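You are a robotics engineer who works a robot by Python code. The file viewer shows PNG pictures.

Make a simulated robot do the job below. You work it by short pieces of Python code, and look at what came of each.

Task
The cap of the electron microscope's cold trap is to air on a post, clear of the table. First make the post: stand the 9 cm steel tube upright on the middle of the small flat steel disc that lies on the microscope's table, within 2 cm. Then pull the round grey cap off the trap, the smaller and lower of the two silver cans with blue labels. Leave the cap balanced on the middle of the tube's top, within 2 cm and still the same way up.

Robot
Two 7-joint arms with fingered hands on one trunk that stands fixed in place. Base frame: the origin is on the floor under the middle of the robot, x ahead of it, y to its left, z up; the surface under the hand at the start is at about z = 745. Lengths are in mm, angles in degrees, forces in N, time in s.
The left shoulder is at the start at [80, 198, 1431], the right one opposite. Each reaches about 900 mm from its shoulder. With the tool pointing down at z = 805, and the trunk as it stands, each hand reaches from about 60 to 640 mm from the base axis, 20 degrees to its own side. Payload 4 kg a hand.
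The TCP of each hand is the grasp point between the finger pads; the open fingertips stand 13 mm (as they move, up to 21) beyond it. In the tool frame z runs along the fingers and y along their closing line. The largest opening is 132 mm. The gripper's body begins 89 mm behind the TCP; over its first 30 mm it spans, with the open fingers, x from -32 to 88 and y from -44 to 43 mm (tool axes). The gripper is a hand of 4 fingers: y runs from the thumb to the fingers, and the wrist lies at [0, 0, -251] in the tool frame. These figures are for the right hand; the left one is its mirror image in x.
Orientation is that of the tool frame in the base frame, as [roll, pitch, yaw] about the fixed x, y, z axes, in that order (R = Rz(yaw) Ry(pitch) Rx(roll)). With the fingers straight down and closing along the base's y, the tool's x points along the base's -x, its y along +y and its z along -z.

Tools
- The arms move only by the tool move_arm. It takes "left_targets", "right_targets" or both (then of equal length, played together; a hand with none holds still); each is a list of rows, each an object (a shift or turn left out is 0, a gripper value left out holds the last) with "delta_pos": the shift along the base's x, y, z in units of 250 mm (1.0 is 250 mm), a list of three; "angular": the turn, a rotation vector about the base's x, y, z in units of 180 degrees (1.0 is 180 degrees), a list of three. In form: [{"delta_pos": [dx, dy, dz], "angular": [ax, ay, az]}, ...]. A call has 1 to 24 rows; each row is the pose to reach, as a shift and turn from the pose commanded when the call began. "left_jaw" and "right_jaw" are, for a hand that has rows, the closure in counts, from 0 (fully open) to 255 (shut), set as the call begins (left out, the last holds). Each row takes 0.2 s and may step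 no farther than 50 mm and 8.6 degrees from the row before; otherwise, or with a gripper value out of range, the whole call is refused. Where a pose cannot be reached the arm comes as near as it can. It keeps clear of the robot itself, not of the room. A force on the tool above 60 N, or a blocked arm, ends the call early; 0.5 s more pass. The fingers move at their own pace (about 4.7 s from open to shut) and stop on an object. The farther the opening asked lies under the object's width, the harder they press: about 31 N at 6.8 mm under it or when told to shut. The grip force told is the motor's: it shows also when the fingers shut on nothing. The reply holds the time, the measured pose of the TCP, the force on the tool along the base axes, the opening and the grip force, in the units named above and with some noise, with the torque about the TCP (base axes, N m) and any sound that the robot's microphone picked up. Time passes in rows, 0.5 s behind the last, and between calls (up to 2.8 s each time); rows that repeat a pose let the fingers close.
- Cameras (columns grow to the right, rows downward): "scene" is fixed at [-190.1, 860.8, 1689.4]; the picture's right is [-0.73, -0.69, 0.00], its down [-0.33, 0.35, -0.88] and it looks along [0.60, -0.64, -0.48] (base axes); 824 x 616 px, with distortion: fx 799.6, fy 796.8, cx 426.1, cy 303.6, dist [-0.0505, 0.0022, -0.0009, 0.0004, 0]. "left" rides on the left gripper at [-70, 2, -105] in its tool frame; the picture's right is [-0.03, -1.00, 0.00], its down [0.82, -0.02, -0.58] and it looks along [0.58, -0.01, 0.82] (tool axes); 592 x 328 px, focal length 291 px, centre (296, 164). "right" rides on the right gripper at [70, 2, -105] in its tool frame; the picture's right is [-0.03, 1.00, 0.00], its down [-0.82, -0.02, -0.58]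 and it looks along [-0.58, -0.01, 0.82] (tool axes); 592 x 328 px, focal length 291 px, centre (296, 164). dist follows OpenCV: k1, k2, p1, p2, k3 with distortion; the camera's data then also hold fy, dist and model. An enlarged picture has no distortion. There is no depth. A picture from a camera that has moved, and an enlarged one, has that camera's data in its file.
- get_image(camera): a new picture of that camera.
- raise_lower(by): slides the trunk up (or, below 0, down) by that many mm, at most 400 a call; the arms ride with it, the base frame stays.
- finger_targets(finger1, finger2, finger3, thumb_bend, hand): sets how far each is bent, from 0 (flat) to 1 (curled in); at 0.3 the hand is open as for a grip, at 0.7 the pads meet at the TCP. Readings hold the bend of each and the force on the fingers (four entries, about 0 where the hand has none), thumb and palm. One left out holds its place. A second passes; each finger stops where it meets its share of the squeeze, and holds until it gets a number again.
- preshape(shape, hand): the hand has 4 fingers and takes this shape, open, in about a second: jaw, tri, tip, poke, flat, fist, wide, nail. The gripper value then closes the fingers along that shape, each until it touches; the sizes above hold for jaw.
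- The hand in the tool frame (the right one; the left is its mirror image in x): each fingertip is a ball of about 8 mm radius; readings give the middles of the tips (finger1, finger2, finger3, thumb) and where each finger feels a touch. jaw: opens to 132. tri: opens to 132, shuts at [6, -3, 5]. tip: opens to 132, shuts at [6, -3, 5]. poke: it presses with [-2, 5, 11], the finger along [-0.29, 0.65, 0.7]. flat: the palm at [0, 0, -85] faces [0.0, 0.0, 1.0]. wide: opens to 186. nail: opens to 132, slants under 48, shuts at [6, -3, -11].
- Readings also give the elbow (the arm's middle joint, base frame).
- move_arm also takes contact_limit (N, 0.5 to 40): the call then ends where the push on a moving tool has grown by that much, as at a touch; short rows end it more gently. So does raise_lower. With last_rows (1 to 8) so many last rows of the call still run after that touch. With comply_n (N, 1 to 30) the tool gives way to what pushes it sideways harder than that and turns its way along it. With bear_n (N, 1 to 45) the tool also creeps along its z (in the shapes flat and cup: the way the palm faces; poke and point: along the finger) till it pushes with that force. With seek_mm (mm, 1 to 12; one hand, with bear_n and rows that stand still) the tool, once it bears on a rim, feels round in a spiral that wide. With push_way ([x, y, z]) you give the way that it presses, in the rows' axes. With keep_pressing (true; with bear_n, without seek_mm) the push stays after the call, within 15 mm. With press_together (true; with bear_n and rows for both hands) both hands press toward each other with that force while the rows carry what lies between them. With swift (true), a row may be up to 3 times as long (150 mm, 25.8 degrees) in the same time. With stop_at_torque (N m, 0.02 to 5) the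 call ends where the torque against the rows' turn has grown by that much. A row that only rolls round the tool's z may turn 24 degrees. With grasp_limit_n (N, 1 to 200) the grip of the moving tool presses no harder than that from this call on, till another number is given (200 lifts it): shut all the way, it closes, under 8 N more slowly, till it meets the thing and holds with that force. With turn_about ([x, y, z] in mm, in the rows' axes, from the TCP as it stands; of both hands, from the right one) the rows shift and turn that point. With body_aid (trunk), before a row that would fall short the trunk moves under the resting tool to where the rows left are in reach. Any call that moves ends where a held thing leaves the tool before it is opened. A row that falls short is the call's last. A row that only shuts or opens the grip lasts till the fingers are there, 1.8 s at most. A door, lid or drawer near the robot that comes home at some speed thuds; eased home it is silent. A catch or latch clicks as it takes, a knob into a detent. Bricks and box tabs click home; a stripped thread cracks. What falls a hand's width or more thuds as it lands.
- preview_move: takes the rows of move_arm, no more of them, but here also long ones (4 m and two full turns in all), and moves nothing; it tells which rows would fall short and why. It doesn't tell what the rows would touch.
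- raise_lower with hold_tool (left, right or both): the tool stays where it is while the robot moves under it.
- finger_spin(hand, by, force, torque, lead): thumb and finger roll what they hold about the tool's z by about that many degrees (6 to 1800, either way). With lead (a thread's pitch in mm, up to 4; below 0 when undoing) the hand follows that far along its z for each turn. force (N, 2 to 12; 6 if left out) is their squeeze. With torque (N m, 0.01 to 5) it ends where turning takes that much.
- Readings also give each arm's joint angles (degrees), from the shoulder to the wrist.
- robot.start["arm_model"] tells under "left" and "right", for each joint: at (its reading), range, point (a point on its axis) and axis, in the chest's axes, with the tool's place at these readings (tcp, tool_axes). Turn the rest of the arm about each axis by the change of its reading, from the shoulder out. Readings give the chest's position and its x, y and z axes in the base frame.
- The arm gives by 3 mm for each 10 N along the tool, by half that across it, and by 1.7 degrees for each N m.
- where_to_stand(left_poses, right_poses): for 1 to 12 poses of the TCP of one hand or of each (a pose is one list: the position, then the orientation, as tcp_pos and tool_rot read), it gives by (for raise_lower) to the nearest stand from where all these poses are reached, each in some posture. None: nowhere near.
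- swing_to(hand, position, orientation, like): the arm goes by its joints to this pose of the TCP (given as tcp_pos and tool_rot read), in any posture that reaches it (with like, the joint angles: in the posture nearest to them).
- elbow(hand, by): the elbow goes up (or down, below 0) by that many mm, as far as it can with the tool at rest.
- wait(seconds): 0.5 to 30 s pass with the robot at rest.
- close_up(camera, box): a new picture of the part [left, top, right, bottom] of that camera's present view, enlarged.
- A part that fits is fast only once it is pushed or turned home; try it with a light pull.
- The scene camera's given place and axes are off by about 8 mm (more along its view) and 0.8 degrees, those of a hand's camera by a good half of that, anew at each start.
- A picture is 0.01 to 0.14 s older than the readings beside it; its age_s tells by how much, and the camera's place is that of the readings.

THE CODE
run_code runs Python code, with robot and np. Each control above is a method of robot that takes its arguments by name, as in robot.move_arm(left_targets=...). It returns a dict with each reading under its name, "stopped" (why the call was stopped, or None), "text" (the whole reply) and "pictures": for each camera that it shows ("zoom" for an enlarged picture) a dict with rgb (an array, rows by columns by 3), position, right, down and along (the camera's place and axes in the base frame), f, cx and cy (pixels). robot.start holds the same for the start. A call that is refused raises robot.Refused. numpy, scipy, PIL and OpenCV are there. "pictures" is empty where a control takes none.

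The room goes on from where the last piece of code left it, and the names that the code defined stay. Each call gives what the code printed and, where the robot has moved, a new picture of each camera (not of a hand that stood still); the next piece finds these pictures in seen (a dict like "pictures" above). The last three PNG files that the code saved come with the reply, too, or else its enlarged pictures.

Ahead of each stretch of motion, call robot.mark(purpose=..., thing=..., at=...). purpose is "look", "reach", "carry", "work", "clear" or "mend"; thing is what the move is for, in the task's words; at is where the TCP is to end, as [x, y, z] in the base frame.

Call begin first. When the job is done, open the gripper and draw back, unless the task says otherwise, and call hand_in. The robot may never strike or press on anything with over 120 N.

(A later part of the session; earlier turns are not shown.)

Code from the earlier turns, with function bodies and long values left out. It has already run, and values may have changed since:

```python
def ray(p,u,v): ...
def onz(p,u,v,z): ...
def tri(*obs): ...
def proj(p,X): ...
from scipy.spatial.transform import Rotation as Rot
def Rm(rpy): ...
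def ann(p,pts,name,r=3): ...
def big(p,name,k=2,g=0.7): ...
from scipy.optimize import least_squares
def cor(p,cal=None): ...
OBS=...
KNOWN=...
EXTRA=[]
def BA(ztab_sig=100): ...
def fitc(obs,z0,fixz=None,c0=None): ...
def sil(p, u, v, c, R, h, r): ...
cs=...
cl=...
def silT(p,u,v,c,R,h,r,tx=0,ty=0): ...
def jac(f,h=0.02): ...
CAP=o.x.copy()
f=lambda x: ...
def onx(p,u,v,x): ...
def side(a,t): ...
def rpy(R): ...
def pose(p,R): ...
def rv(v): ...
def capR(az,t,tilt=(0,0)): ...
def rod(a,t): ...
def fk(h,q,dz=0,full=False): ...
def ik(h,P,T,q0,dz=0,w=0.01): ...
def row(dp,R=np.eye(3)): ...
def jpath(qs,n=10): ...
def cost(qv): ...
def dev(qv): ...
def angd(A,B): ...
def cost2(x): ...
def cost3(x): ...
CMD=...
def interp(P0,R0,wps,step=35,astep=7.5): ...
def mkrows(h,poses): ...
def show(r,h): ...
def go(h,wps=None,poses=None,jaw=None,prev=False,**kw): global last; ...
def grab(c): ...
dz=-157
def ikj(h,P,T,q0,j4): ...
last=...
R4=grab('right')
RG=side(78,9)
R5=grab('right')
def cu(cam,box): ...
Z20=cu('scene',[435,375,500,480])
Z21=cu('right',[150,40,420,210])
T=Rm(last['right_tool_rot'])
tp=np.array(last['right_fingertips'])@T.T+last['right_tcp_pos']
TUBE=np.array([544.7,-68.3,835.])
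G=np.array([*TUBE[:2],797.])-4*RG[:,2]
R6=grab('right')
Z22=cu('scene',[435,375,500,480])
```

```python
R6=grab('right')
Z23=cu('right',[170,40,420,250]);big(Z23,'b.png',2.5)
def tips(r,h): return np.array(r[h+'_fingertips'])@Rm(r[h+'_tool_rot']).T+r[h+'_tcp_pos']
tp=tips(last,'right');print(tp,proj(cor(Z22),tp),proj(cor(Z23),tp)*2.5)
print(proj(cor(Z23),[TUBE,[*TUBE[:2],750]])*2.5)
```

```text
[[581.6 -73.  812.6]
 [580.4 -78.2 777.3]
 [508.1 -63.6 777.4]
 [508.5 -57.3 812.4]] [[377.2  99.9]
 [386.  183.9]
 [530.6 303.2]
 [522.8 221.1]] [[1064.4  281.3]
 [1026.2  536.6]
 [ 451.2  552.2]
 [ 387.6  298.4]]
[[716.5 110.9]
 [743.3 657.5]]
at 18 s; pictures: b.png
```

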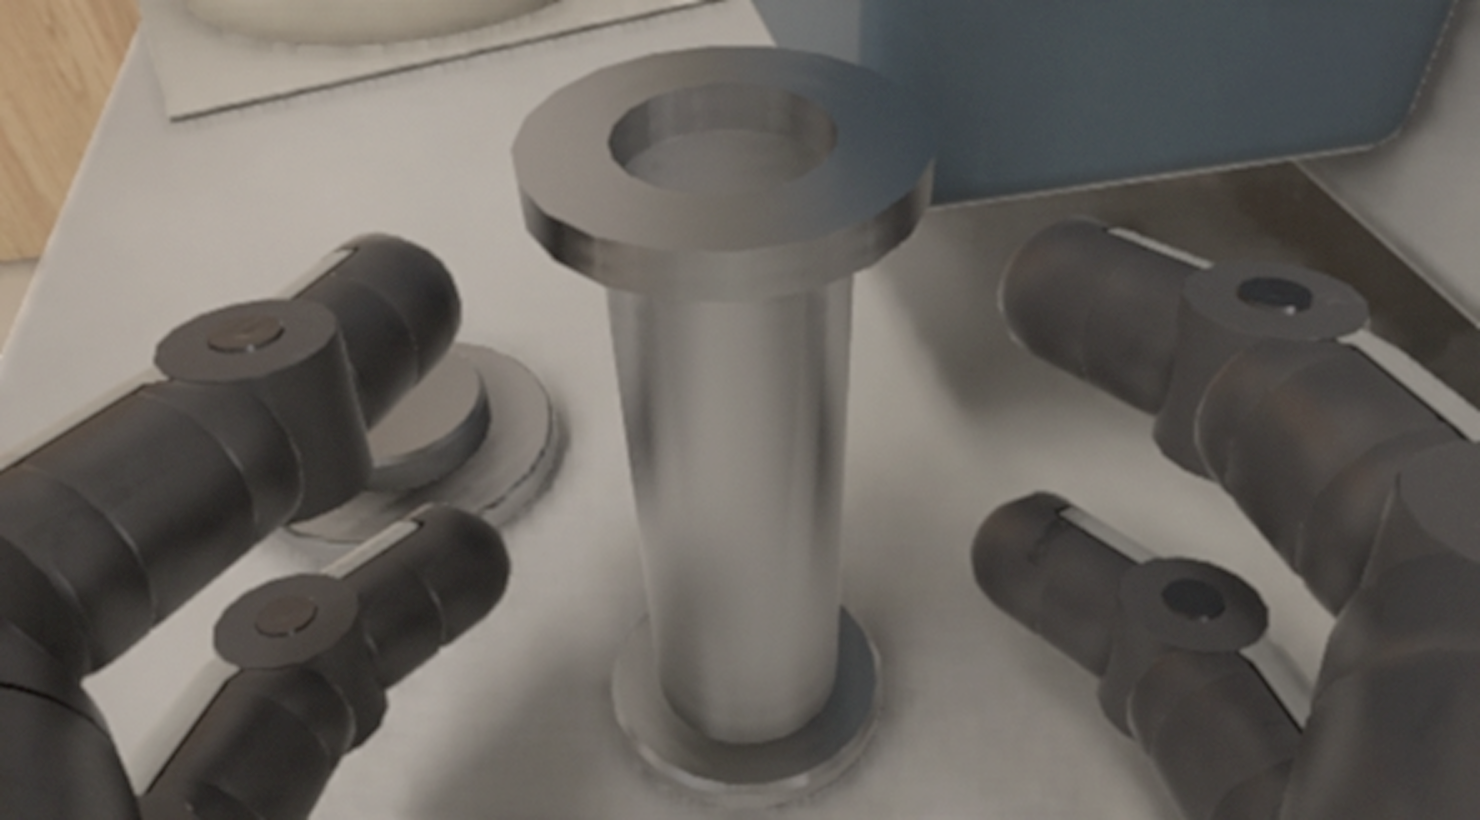

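```python
OBS['t2'].append((Z23,723/2.5,134/2.5));OBS['p3'].append((Z23,171/2.5,120/2.5))
KNOWN+= [(tp[0],Z22,375,97),(tp[1],Z22,385,183),(tp[2],Z22,531,306),(tp[3],Z22,522,219)]
KNOWN+= [(tp[0],Z23,1075/2.5,295/2.5),(tp[1],Z23,1033/2.5,553/2.5),(tp[2],Z23,449/2.5,565/2.5),(tp[3],Z23,388/2.5,308/2.5)]
EXTRA.append(lambda cal,zt,pts:list((proj(cor(Z23,cal),[*pts['t2'][:2],zt+5])-[746/2.5,673/2.5])/1.5))
CAL,ZT,PTS=BA(2)
print(fitc([(Z23,u/2.5,v/2.5) for u,v in [(513,150),(935,140),(730,46),(725,251),(580,225),(880,212)]],834,PTS['t2'][2]))
print('boss',fitc([(Z23,u/2.5,v/2.5) for u,v in [(455,345),(481,385),(455,428),(410,455),(375,466)]],758,758),onz(cor(Z23),552/2.5,410/2.5,751))
print([(t-PTS['t2'])[:2]@RG[:2,2] for t in tp])
```

```text
cost 21.206840552597555 157 zt 743.3713005186139
scene [-1.11, 0.47, -0.93, -1.53, 3.72, 16.61]
left [0.54, 0.13, -0.33, 0.01, 1.52, 3.73]
right [-0.47, 0.07, -0.06, -0.64, -3.34, -3.39]
p1 [549.5 380.9 744.3] [0.2 0.2]
p2 [596.8 187.  744.5] [0.1 0.1]
p3 [433.5 146.9 744.3] [0.5 1.2 0.4 1.3]
p4 [385.2 339.6 744.3] [0.5 0.5]
ftip [496.1 251.  884.5] [0.1 0.1]
disc [495.6  -2.9 757.2] [0.2 0.2]
ttop [576.4 -62.3 834.3] [1.2 0.6 1.2 0.1]
k1 [ 720.6   20.9 1100.6] [0.2 0.2]
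k2 [ 695.    21.5 1101.2] [0.3 0.2 0.4]
k3 [ 687.4  -84.4 1100.9] [0. 0.]
s1 [ 654.1  104.8 1002.6] [0.3 0.3]
s2 [653.9 105.  964.7] [0.2 0.2]
s3 [ 654.5  -90.9 1001.8] [0.1 0.1]
s4 [654.7 -90.4 964.2] [0.2 0.2]
b1 [679.9 165.1 961.2] [0.1 0.1]
b2 [680.  139.7 960.9] [0. 0.]
b3 [644.6  -0.2 972.7] [0. 0.]
b4 [644.7 -20.2 964.5] [0.2 0.2]
bl [572.7  95.2 885.2] [0.4 0.4]
br [573.4 -32.7 887.9] [0.1 0.1]
blb [574.   96.5 800.9] [0.8 0.8]
t2 [544.5 -68.  834.3] [0.4 0.7 0.7]
(array([544.5, -69.1,  19.2, 834. ]), array([ 0.2,  0.2, -0.1, -0. , -0.2, -0.1]))
boss (array([493. ,  -2.4,  18.2, 758. ]), array([-0.1,  0.2, -0.1, -0.2,  0.2])) [522.6  -5.4 751. ]
[np.float64(2.810616553181387), np.float64(-2.412604457281642), np.float64(-3.1475727934888464), np.float64(3.038842013946896)]
at 18 s; pictures: none, as the robot has not moved
```

```python
G2=G+0.7*RG[:,2]
r=go('right',poses=[(G2,RG)]*6,jaw=255,grasp_limit_n=16)
Z24=cu('right',[170,40,420,250]);big(Z24,'b.png',2.5);Z25=cu('scene',[435,375,500,480]);big(Z25,'a.png',1.5)
```

```text
stopped None clock 21.2
  right_tcp_pos [543.8, -71.0, 797.3]
  right_tool_rot [-179.9, -81.1, 77.9]
  right_force [0.6, -0.3, -0.3]
  right_mean force [0.27, 0.17, 0.1]
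  right_wrist_torque [0.03, -0.04, -0.02]
  right_finger_gap 21.5
  right_grip_force 16.4
  right_shape jaw
  right_bend [0.64, 0.64, 0.65, 0.64]
  right_finger forces [13.8, 14.1, 12.3, 0.0, 14.8, 0.0]
  right_fingertips [[17.9, 19.0, 3.5], [-18.7, 19.4, 5.6], [-17.5, -16.8, 3.6], [18.9, -15.7, 5.0]]
  right_touch [[18.3, 13.2, 3.4], [-17.8, 12.9, 4.8], [-18.0, -11.0, 4.8], [18.4, -10.8, 4.0]]
  right_joint angles [15.9, 15.8, 11.6, 41.4, 115.7, -109.9, 13.7]
  right_elbow [229.0, -240.6, 983.3]
cmd [544.  -71.5 797.5] ang err 0.1
at 21 s; pictures: scene, right, b.png, a.png
```

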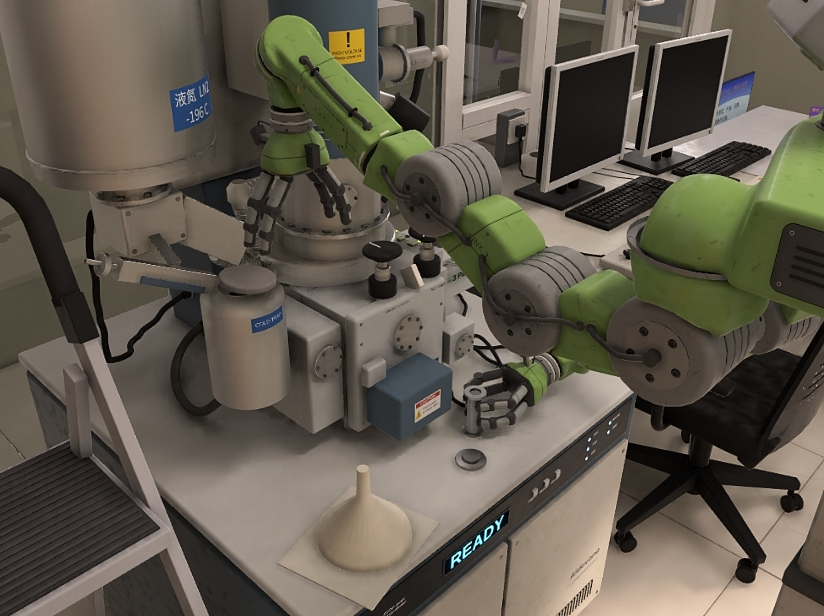

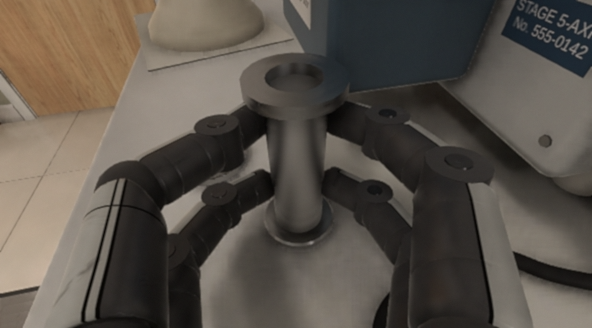

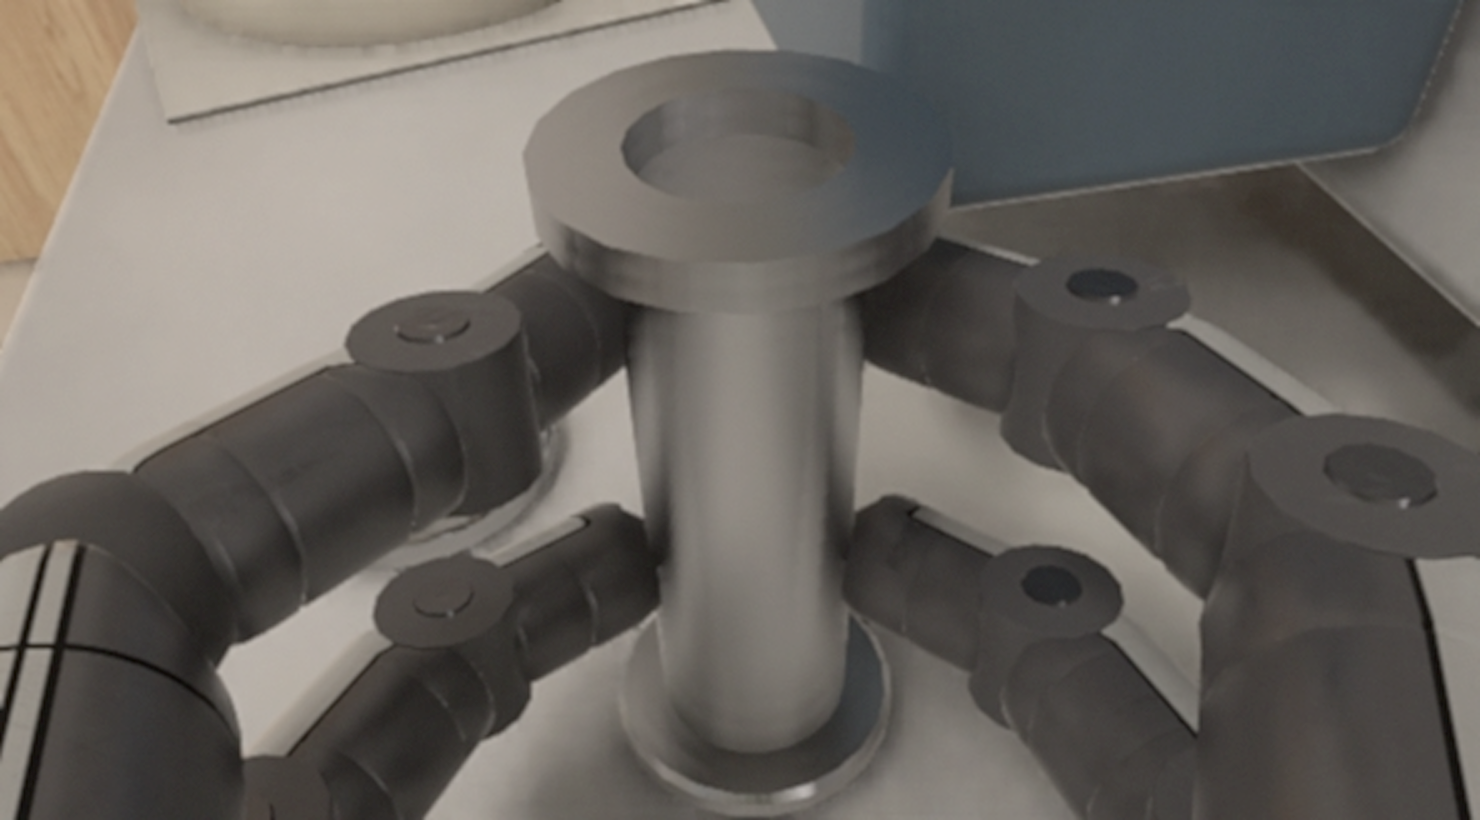

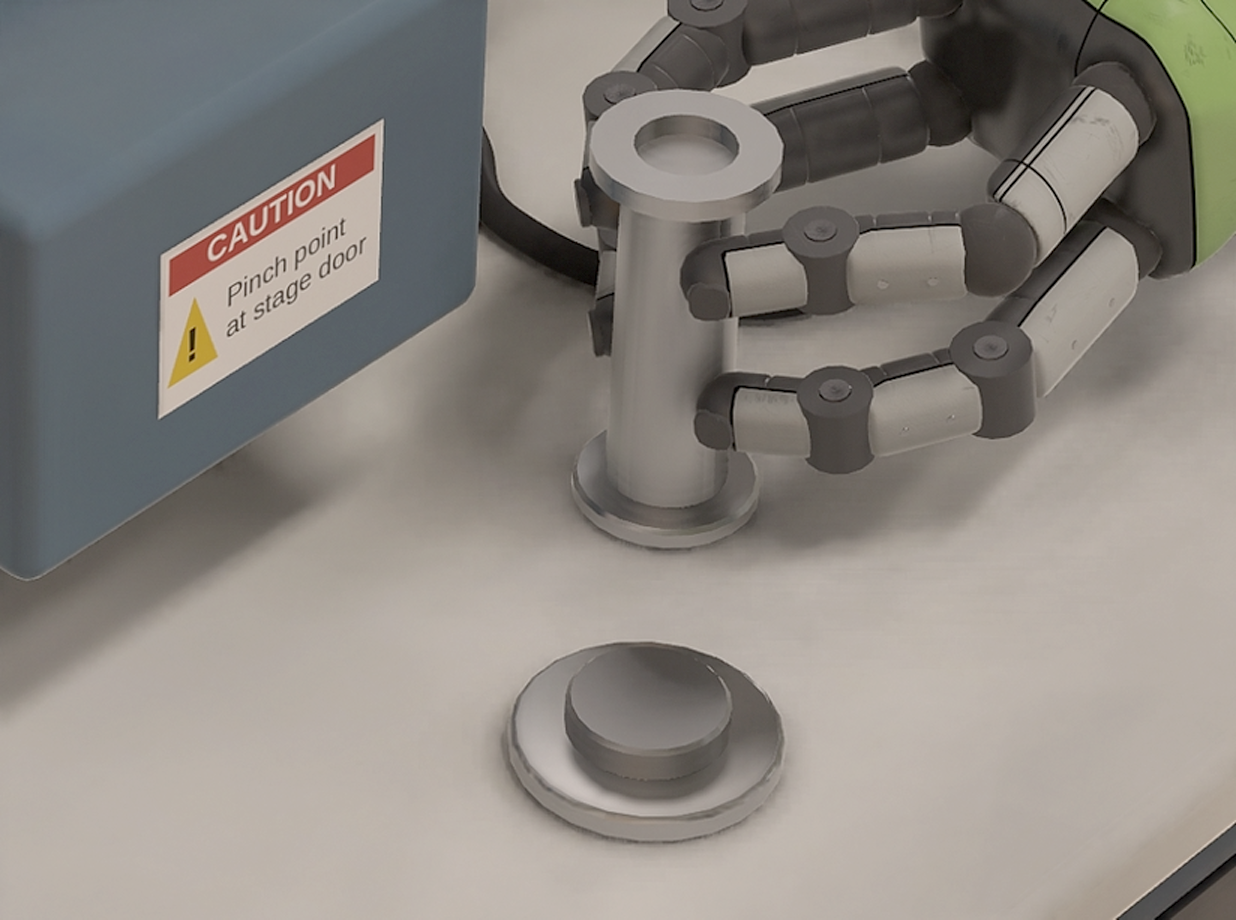

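```python
zt=744.5
tb=fitc([(Z20,u/1.5,v/1.5) for u,v in [(573,490),(761,492),(665,552),(600,532),(735,534)]],zt,zt)[0]
db=fitc([(Z20,u/1.5,v/1.5) for u,v in [(509,745),(783,748),(645,840),(550,812),(745,812)]],zt,zt)[0]
print(tb,db)
for z in (757,758,759,760): print(z,onz(cor(Z20),649/1.5,697/1.5,z))
print(onz(cor(Z25),687/1.5,144/1.5,zt+90.5))
DISC=np.array([*db[:2],758.]);sh=np.array([*(db[:2]-tb[:2]),0])-[0.5,0,0];print(sh)
PUT=G2+sh+[0,0,13.5]
robot.mark(purpose='carry',thing='steel tube',at=PUT.round(0).tolist())
r=go('right',[(G2+[0,0,14],RG,7),(G2+sh*0.15+[0,0,26],RG,20),(G2+sh*0.85+[0,0,27],RG,16),(G2+sh+[0,0,22],RG,7)])
Z26=cu('right',[170,40,420,280]);big(Z26,'b.png',2.5);Z27=cu('scene',[435,385,500,490]);big(Z27,'a.png',1.5)
```

```text
[545.4 -68.1  20.  744.5] [495.5  -2.6  27.7 744.5]
757 [495.6  -3.4 757. ]
758 [494.9  -2.4 758. ]
759 [494.2  -1.5 759. ]
760 [493.4  -0.6 760. ]
[545.6 -68.3 835. ]
[-50.4  65.5   0. ]
stopped None clock 23.4
  right_tcp_pos [492.0, -7.2, 819.7]
  right_tool_rot [-179.4, -80.9, 77.4]
  right_force [-0.3, 0.0, -1.4]
  right_wrist_torque [-0.02, 0.0, -0.03]
  right_finger_gap 21.5
  right_grip_force 15.4
  right_shape jaw
  right_bend [0.64, 0.64, 0.65, 0.64]
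  right_finger forces [13.9, 13.7, 12.4, 0.0, 14.8, 0.0]
  right_fingertips [[17.9, 19.0, 3.5], [-18.7, 19.4, 5.6], [-17.0, -17.0, 3.7], [18.9, -15.7, 5.0]]
  right_touch [[18.2, 14.3, 2.8], [-18.2, 14.0, 5.2], [-18.1, -12.1, 4.9], [18.6, -11.4, 3.8]]
  right_joint angles [8.2, -4.7, 21.7, 61.4, 113.5, -101.8, 20.5]
  right_elbow [147.2, -209.8, 957.9]
cmd [493.6  -6.  819.5] ang err 0.14
at 23 s; pictures: scene, right, b.png, a.png
```

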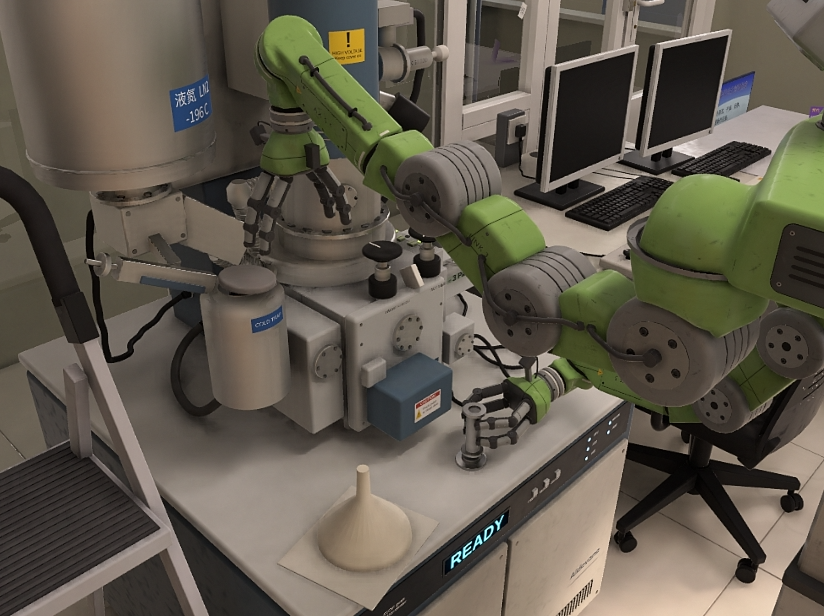

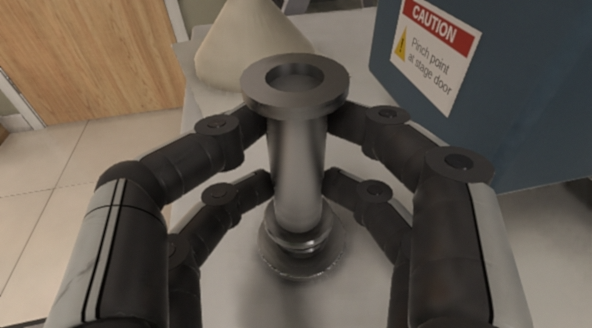

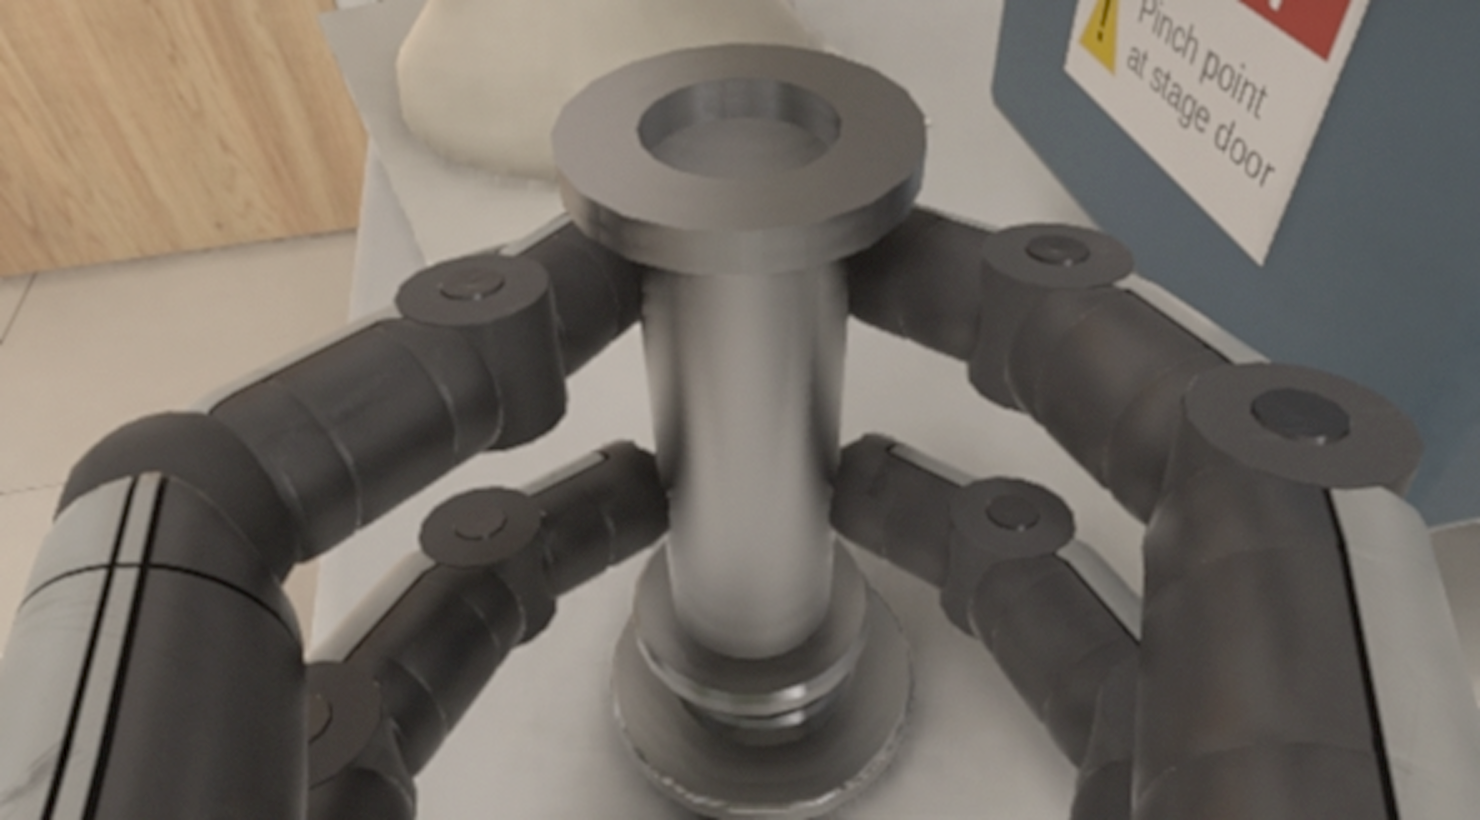

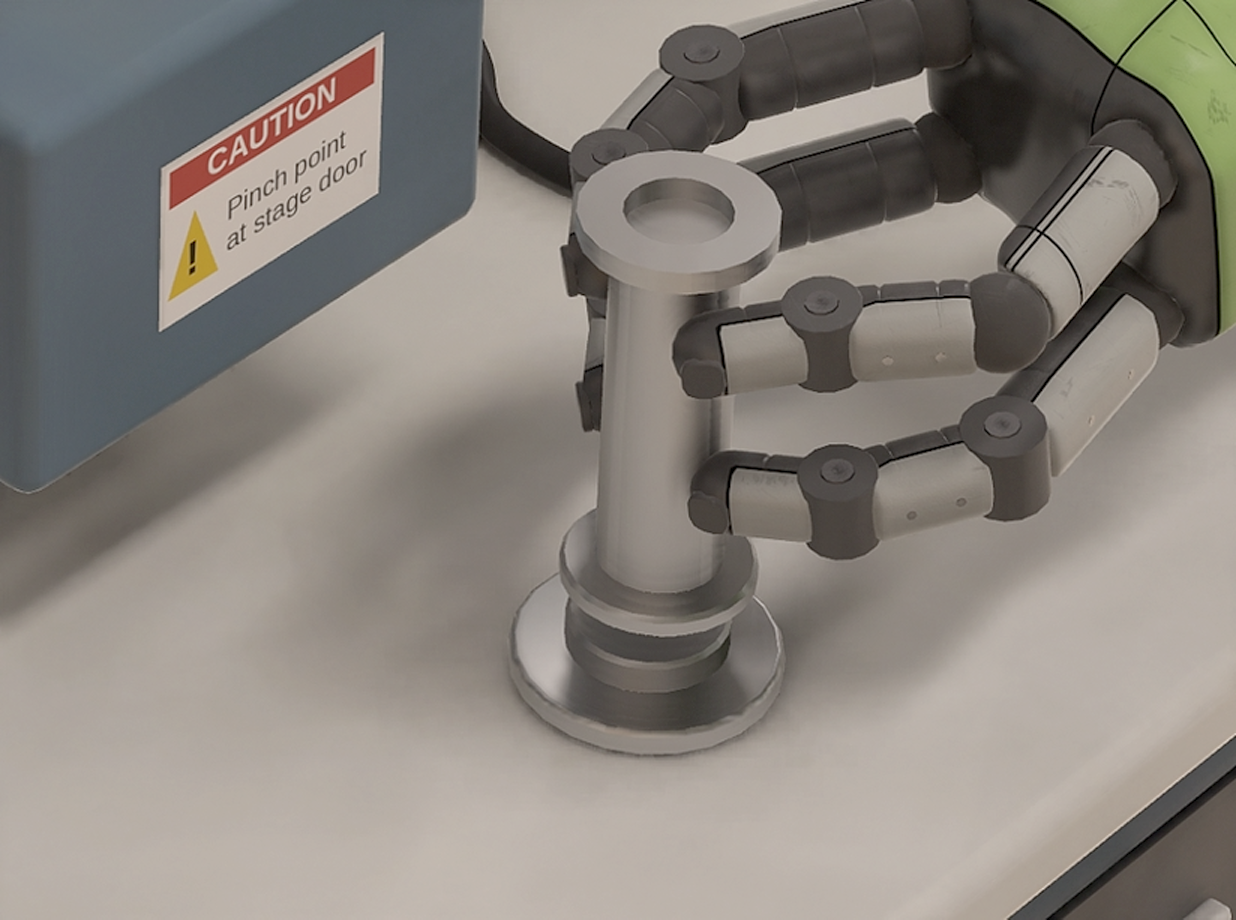

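```python
zb=zt+23
tb2=fitc([(Z27,u/1.5,v/1.5) for u,v in [(560,573),(757,576),(657,637),(590,616),(728,618)]],zb,zb)[0];print(tb2,onz(cor(Z27),679/1.5,210/1.5,zb+90))
print('hand cam',fitc([(Z26,u/2.5,v/2.5) for u,v in [(634,610),(870,605),(755,716),(675,686),(835,680)]],zb,zb)[0],fitc([(Z26,u/2.5,v/2.5) for u,v in [(612,690),(914,680),(765,812),(650,765),(880,760)]],750,750)[0])
d=np.clip(db[:2]-tb2[:2],-2.5,2.5);print(d)
P=CMD['right'][0]+[*d,-3]
r=go('right',[(P,RG,2),(P+[0,0,-9],RG,0.9)],contact_limit=2.5)
Z28=cu('scene',[435,385,500,490]);big(Z28,'a.png',1.5)
```

```text
[494.3  -3.7  19.8 767.5] [494.6  -4.  857.5]
hand cam [493.8  -0.4  20.3 767.5] [495.1  -1.4  27.7 750. ]
[1.1 1.1]
stopped stopped in row 12 (right hand): the force on the tool changed by as much as was asked; the commanded pose now lies on the row's line, as far along as the tool got clock 26.4
  right_tcp_pos [494.3, -3.8, 810.9]
  right_tool_rot [-179.7, -80.9, 77.7]
  right_force [-0.2, 0.1, 0.7]
  right_wrist_torque [-0.07, -0.05, -0.02]
  right_finger_gap 21.5
  right_grip_force 16.1
  right_shape jaw
  right_bend [0.64, 0.64, 0.65, 0.64]
  right_finger forces [14.4, 13.9, 12.1, 0.0, 16.0, 0.0]
  right_fingertips [[17.9, 19.0, 3.5], [-18.7, 19.4, 5.6], [-17.0, -17.0, 3.7], [19.3, -15.6, 4.3]]
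  right_touch [[18.2, 13.6, 2.9], [-18.3, 14.1, 5.0], [-18.0, -12.3, 5.1], [17.8, -11.1, 3.9]]
  right_joint angles [7.8, -3.1, 20.2, 59.2, 113.4, -101.0, 18.2]
  right_elbow [153.9, -206.9, 960.0]
cmd [494.3  -3.8 810.9] ang err 0.0
at 26 s; pictures: scene, right, a.png
```

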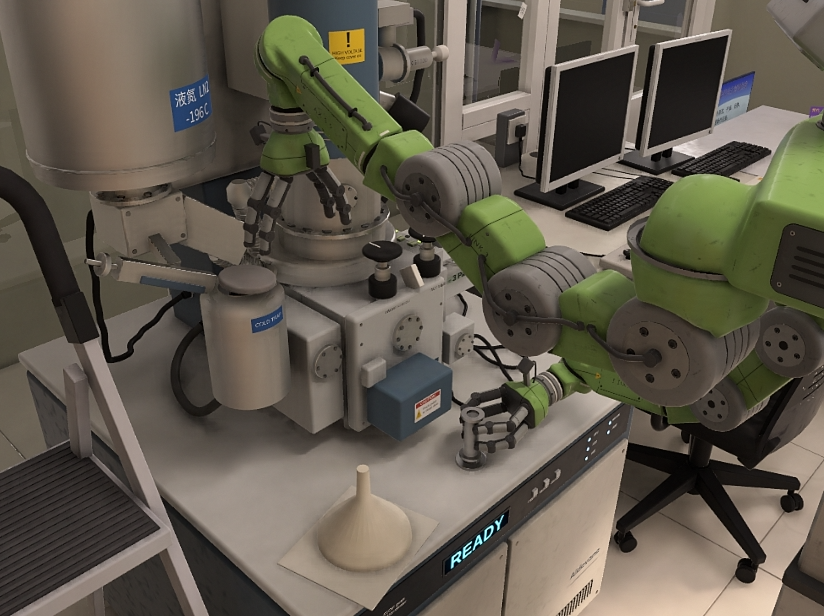

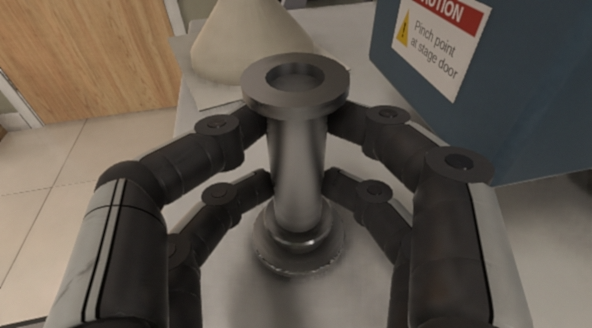

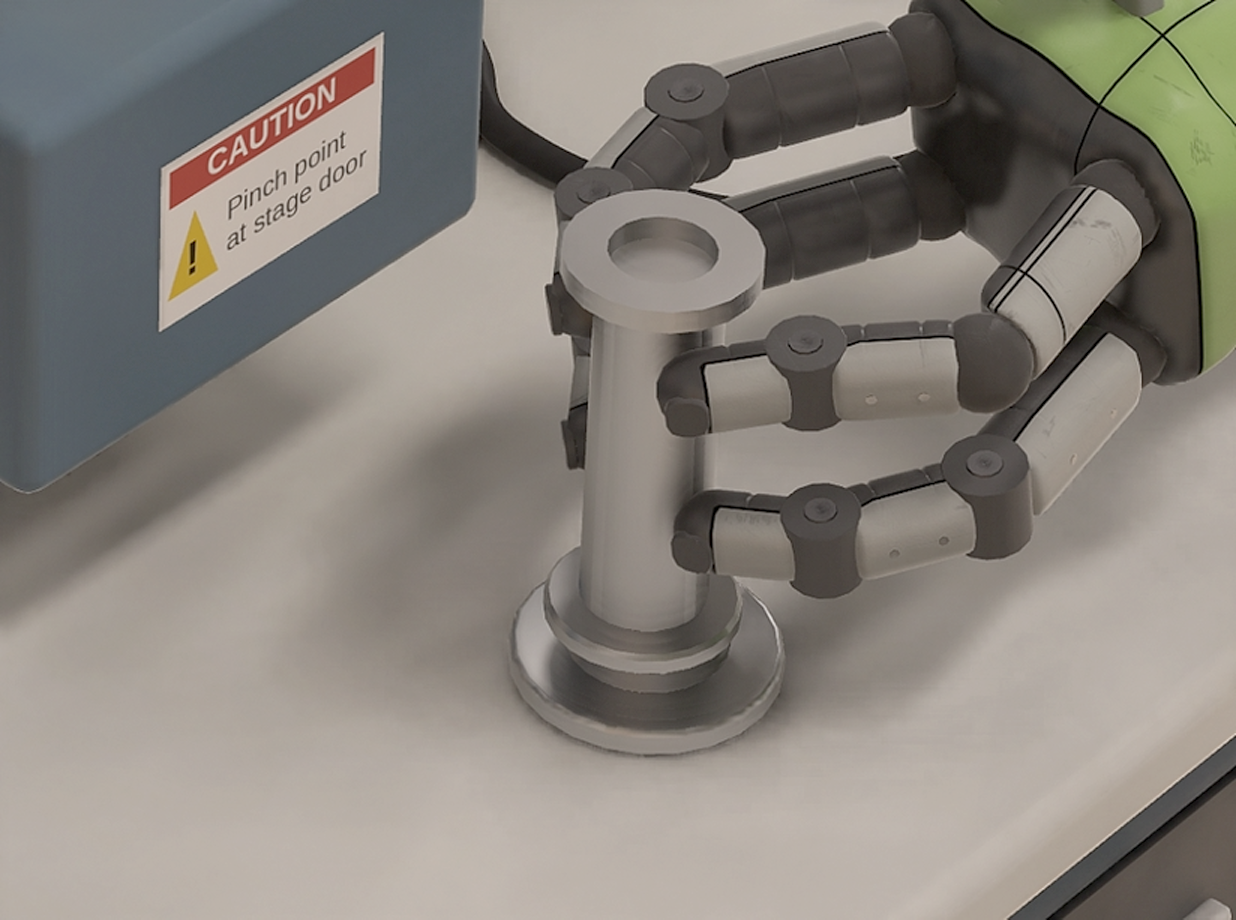

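```python
P,Rc=CMD['right'];back=-np.array([*RG[:2,2],0]);back/=np.linalg.norm(back)
PARK=P+back*180+[0,0,65];RP=side(78,-6)
poses=[(P,Rc)]*4+interp(P,Rc,[(P+back*14,Rc,7),(P+back*50,Rc,18),(PARK,RP,28)])
go('right',poses=poses,prev=True)
robot.mark(purpose='clear',thing='steel tube',at=PARK.round(0).tolist())
r=go('right',poses=poses,jaw=90)
Z29=cu('scene',[435,385,500,490]);big(Z29,'a.png',1.5)
Z30=cu('scene',[195,245,300,320]);big(Z30,'b.png',2,0.5)
```

```text
14 every row is in reach
right fingertips at the last pose, as now bent (base frame): [[476.0, -183.0, 893.0], [477.0, -178.0, 858.0], [442.0, -172.0, 858.0], [442.0, -176.0, 894.0]]
stopped None clock 31.8
  right_tcp_pos [456.2, -180.5, 876.1]
  right_tool_rot [0.4, -83.8, -102.1]
  right_force [-0.7, -0.3, -1.5]
  right_wrist_torque [0.02, 0.03, 0.02]
  right_finger_gap 82.8
  right_grip_force 0.0
  right_shape jaw
  right_bend [0.44, 0.44, 0.44, 0.45]
  right_finger forces [0.0, 0.1, 0.0, 0.1, 0.0, 0.0]
  right_fingertips [[18.1, 50.1, 5.3], [-17.7, 51.2, 5.7], [-17.3, -51.4, 4.6], [18.7, -49.9, 4.7]]
  right_joint angles [35.3, 2.0, 24.2, 47.2, 152.4, -151.5, 47.4]
  right_elbow [167.8, -263.3, 973.7]
cmd [ 456.9 -179.9  875.9] ang err 0.36
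at 32 s; pictures: scene, right, a.png, b.png
```

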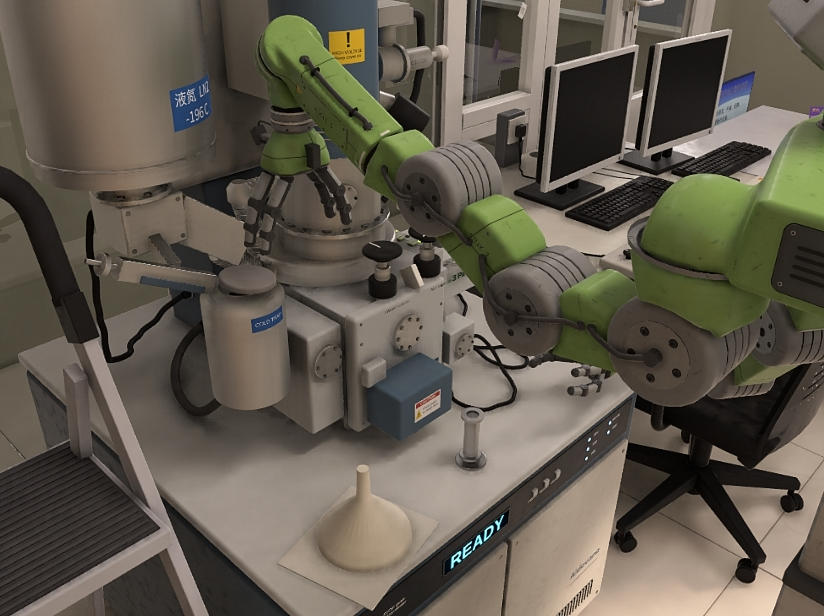

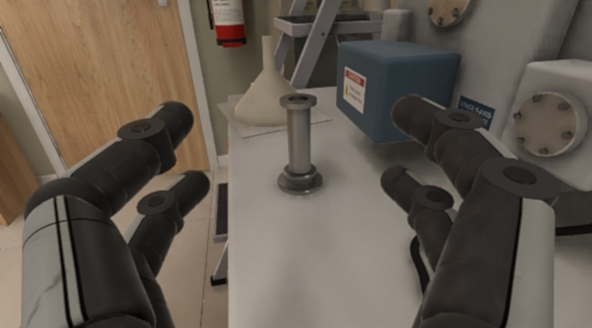

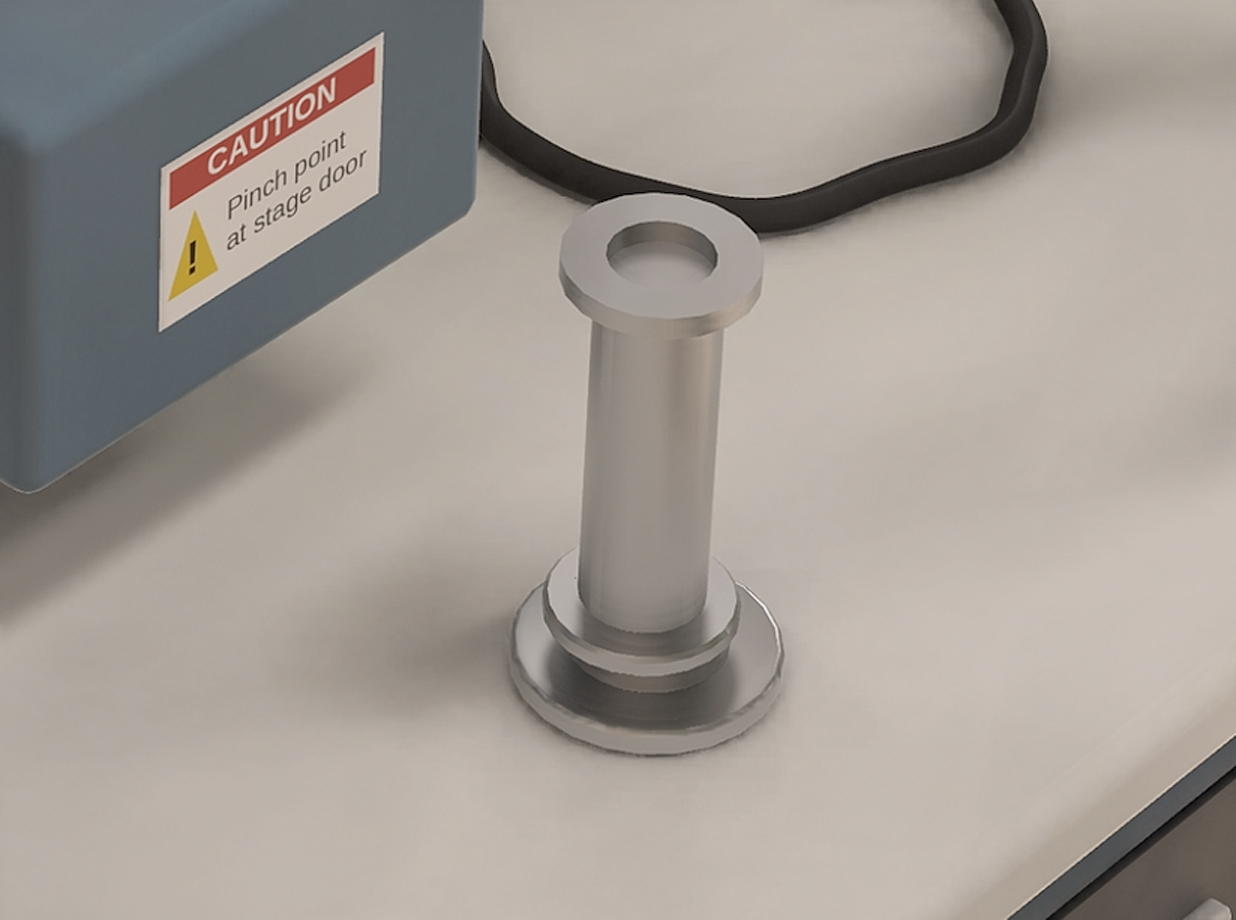

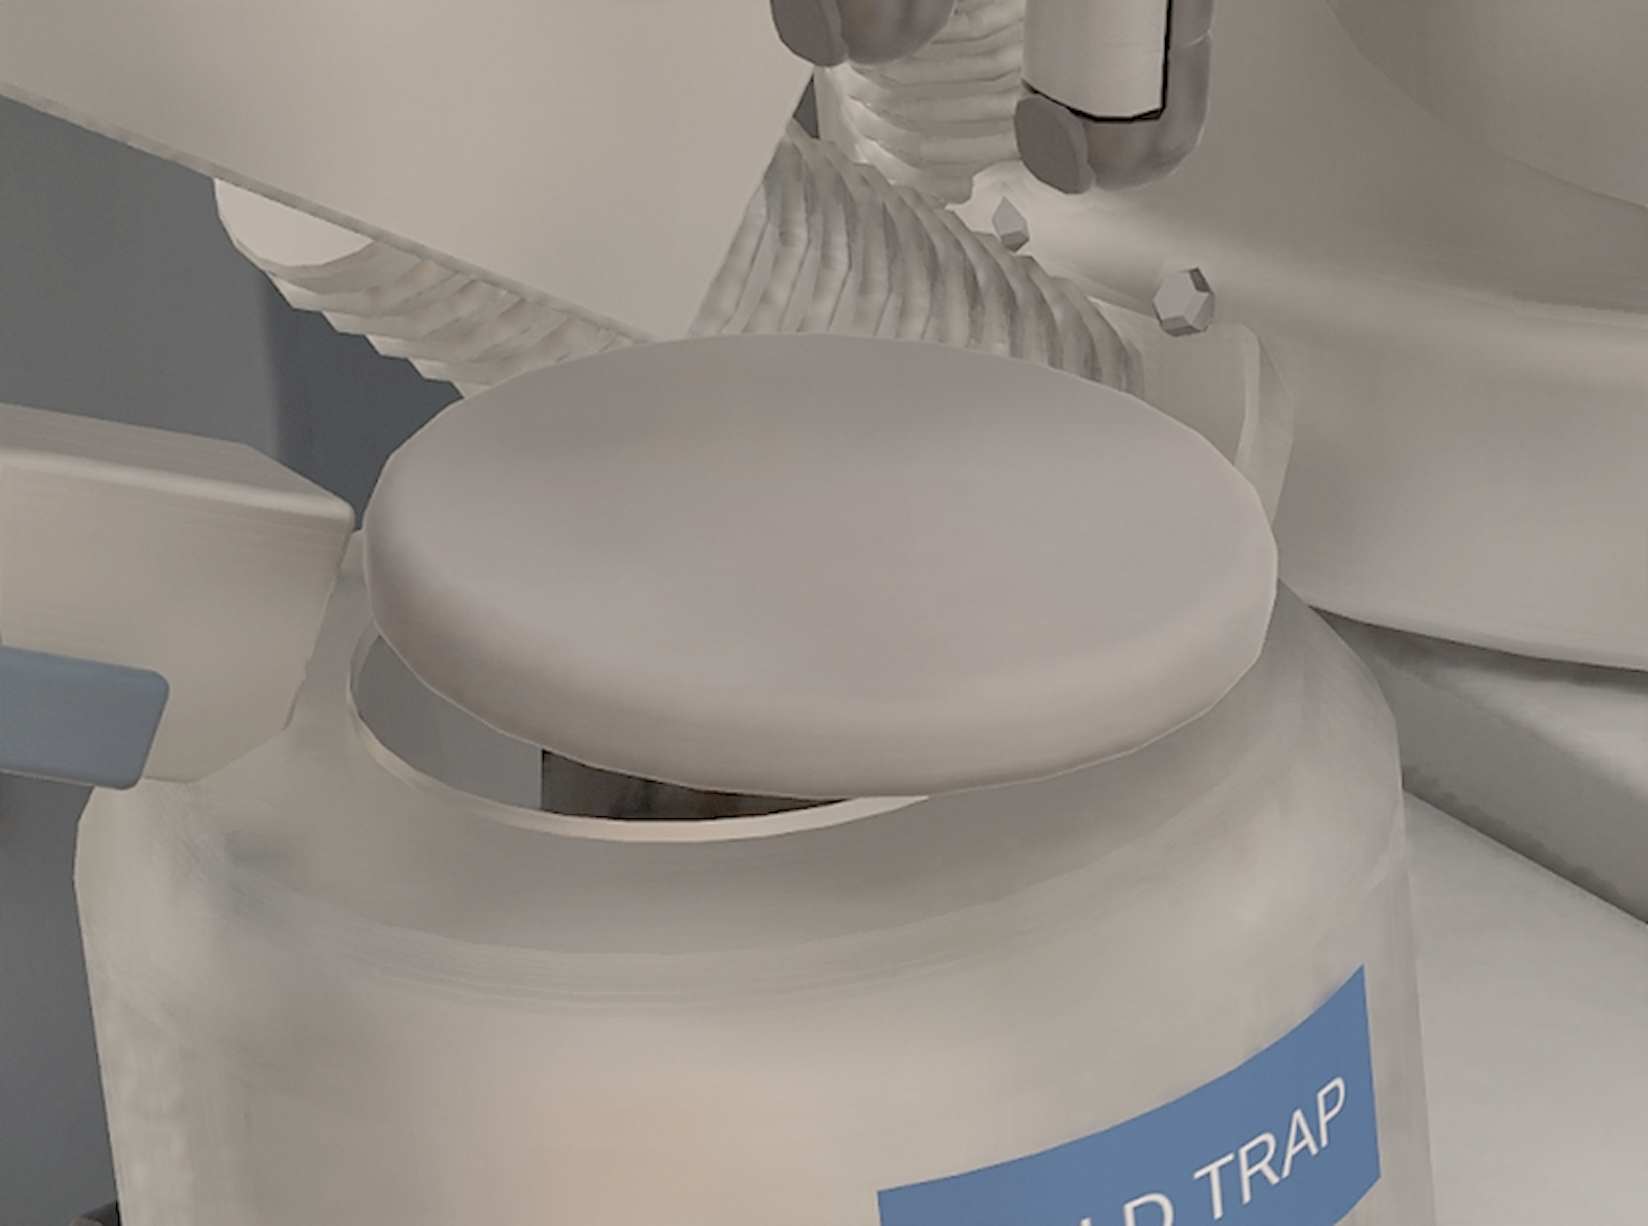

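```python
R7=grab('right')
f=lambda x:[silT(p,u,v,x[:3],*x[3:]) for p,u,v in cs+cl]+[(x[5]-4)/3]
o=least_squares(f,CAP,jac=jac(f));print(CAP,o.x);CAP=o.x.copy()
print(last['left_tcp_pos'],last['left_tool_rot'],last['left_joint angles'],last['chest position'])
print(robot.preview_move(left_targets=[row([0,0,0])])['text'])
def mkrows(h,poses):
    P0,R0=CMD[h];out=[];pv=np.zeros(3)
    for P,R in poses:
        w=Rot.from_matrix(R@R0.T).as_rotvec();n=np.linalg.norm(w)
        if n>1e-6:
            w2=w*(1-2*np.pi/n)
            if np.linalg.norm(w2-pv)<np.linalg.norm(w-pv): w=w2
        pv=w;out.append({'delta_pos':((np.array(P)-P0)/250).tolist(),'angular':(w/np.pi).tolist()})
    return out
CMD['left']=(np.array(last['left_tcp_pos']),Rm(last['left_tool_rot']))
NC=rv([CAP[6],CAP[7],0])[:,2]
RC=capR(27,8,CAP[6:8]);GC=CAP[:3]-1.2*NC-5*RC[:,2];print(GC,GC-251*RC[:,2])
RH=capR(19,8,CAP[6:8]);HOV=GC+NC*36-[4,0,0]
P0,T0=CMD['left']
ax=np.cross(T0[:,2],RH[:,2]);wt=ax/np.linalg.norm(ax)*np.arcsin(np.linalg.norm(ax))
Y=Rot.from_rotvec(wt).as_matrix().T@RH@T0.T;yaw=np.degrees(np.arctan2(Y[1,0],Y[0,0]))%360;print(yaw,np.degrees(wt))
sm=lambda t:np.clip(t,0,1)**2*(3-2*np.clip(t,0,1))
LP=[]
for t in np.linspace(0,1,25)[1:]:
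    P=P0+(HOV-P0)*np.array([sm((t-.3)/.7),sm((t-.3)/.7),t**1.5])
    LP.append((P,Rot.from_rotvec(wt*min(1,t*1.6)).as_matrix()@rv(-T0[:,2]*yaw*t)@T0))
print(max(angd(a[1],b[1]) for a,b in zip(LP[:-1],LP[1:])),angd(LP[-1][1],RH))
q=np.array(last['left_joint angles'])
for P,T in LP[2::3]+[(GC,RC),(GC+NC*60,RC)]:
    q,e=ik('left',P+[-5,0,2],T,q,dz);c=P+T@[-88,0,-105];print(P,q,round(e,1),c,np.linalg.norm(c[:2]-[850,360]).round()-126)
go('left',poses=LP,prev=True)
go('left',poses=LP[1::2]+[(GC,RC),(GC+NC*30,RC),(GC+NC*60,RC),(GC+NC*90,RC)],prev=True)
```

```text
[ 737.9  257.8 1113.9   42.6   12.9    4.     7.2   -2.2] [ 736.3  258.2 1113.5   42.8   11.2    3.7    6.6   -2.6]
[682.7, 197.3, 1197.4] [180.0, -0.1, 179.9] [0.0, 80.5, 29.7, 7.6, 107.0, 162.7, -163.0] [4.3, -0.1, 1276.2]
every row is in reach
left fingertips at the last pose, as now bent (base frame): [[697.0, 271.0, 1193.0], [661.0, 271.0, 1193.0], [661.0, 123.0, 1193.0], [697.0, 123.0, 1193.0]]
[ 735.5  257.4 1117.2] [ 693.2  213.3 1360.6]
198.7309490484178 [  9.1 -10.3  -0. ]
8.331081025070155 8.313668829655865e-05
[ 682.7  197.3 1195.4] [  -0.7   76.5   34.1    9.4  103.6  164.  -139.8] 0.0 [ 759.   230.7 1304.2] 32.0
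[ 682.7  197.3 1191.8] [  -1.5   71.3   39.4   11.4  101.4  164.  -115.3] 0.0 [ 732.1  257.3 1304.6] 30.0
[ 684.2  199.1 1187.2] [ -2.2  66.8  42.4  14.9  99.2 164.  -91. ] 0.0 [ 696.2  273.3 1301.7] 51.0
[ 692.   208.4 1181.7] [ -2.   64.8  39.7  21.7  97.1 164.  -67.6] 0.0 [ 662.4  281.4 1293.8] 77.0
[ 703.7  222.3 1175.4] [ -1.4  65.1  32.1  31.3  95.1 164.  -44.6] 0.0 [ 635.7  278.3 1280.3] 103.0
[ 716.1  237.  1168.5] [  0.   70.9  18.1  39.7  95.4 164.  -21.1] 0.0 [ 622.8  266.3 1264.4] 120.0
[ 725.9  248.6 1161. ] [  1.2  76.5   6.2  45.1  99.6 159.9   6.8] 0.0 [ 621.1  242.6 1249.1] 131.0
[ 729.8  253.3 1152.9] [  1.6  78.9  -0.   48.2 102.  157.3  33.7] 0.0 [ 629.7  210.1 1235.8] 140.0
[ 735.5  257.4 1117.2] [  1.5  77.5  -3.9  50.1 108.2 149.   49. ] 0.0 [ 640.9  201.3 1198.8] 137.0
[ 732.8  250.5 1176.7] [  0.9  84.3  -1.2  42.8 102.7 155.2  43.8] 0.0 [ 638.1  194.4 1258.4] 143.0
24 every row is in reach
left fingertips at the last pose, as now bent (base frame): [[735.0, 179.0, 1138.0], [768.0, 190.0, 1145.0], [719.0, 329.0, 1159.0], [686.0, 318.0, 1151.0]]
16 every row is in reach
left fingertips at the last pose, as now bent (base frame): [[747.0, 175.0, 1192.0], [778.0, 190.0, 1200.0], [711.0, 321.0, 1212.0], [679.0, 306.0, 1204.0]]
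at 32 s; pictures: scene
```

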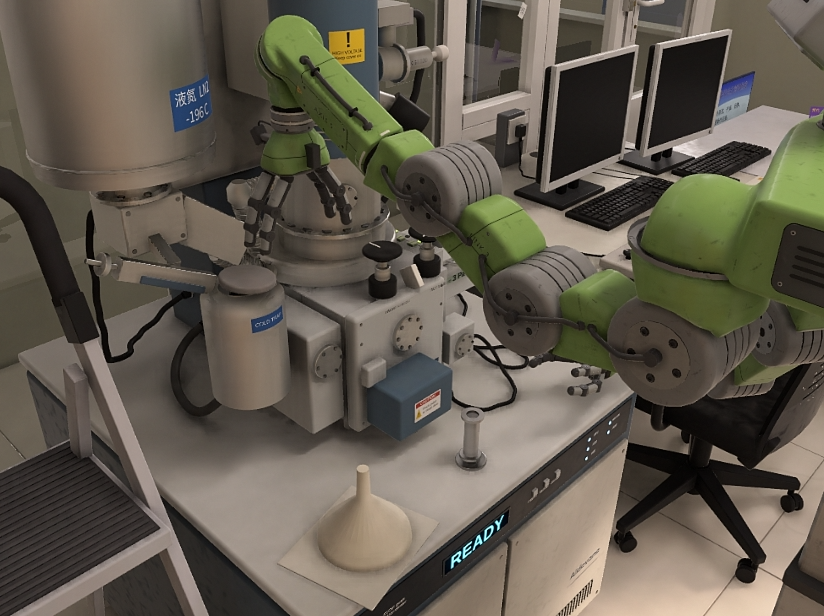

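```python
robot.mark(purpose='reach',thing='round grey cap of the cold trap',at=GC.round(0).tolist())
r=go('left',poses=LP,jaw=48)
print(r['text'][-330:])
Z31=cu('scene',[180,200,330,320]);big(Z31,'a.png',1.5,0.6)
Z32=robot.get_image(camera='left')['pictures']['left'];Z32['cam']='left';big(Z32,'b.png',2.5,0.7)
```

```text
stopped None clock 37.7
  left_tcp_pos [726.1, 254.8, 1152.0]
  left_tool_rot [-174.5, -12.2, 17.9]
  left_force [-0.4, 0.6, -0.5]
  left_wrist_torque [-0.02, 0.02, -0.04]
  left_finger_gap 105.3
  left_grip_force 0.1
  left_shape jaw
  left_bend [0.38, 0.38, 0.38, 0.39]
  left_finger forces [0.0, 0.0, 0.1, 0.0, 0.0, 0.0]
  left_fingertips [[-18.2, 61.4, 5.7], [17.3, 60.6, 6.0], [17.9, -61.3, 6.2], [-18.3, -62.1, 4.9]]
  left_joint angles [1.7, 71.8, 15.4, 38.2, 106.1, 152.9, 37.7]
  left_elbow [409.6, 206.0, 1254.0]
cmd [ 729.8  253.3 1152.9] ang err 0.38
9, 4.7]]
right_joint angles: [35.2, 1.8, 24.2, 47.4, 152.3, -151.3, 47.2]
right_elbow: [167.8, -263.3, 973.7]
left joints allow a turn about the tool's z of: [230.0, -140.0]
trunk travel left (down, up): [-686.0, 154.0]
chest position: [4.3, 0.1, 1276.4]
chest axes: [[1.0, 0.0, -0.003], [0.0, 1.0, 0.0003], [0.003, -0.0003, 1.0]]
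at 38 s; pictures: scene, left, a.png, b.png
```

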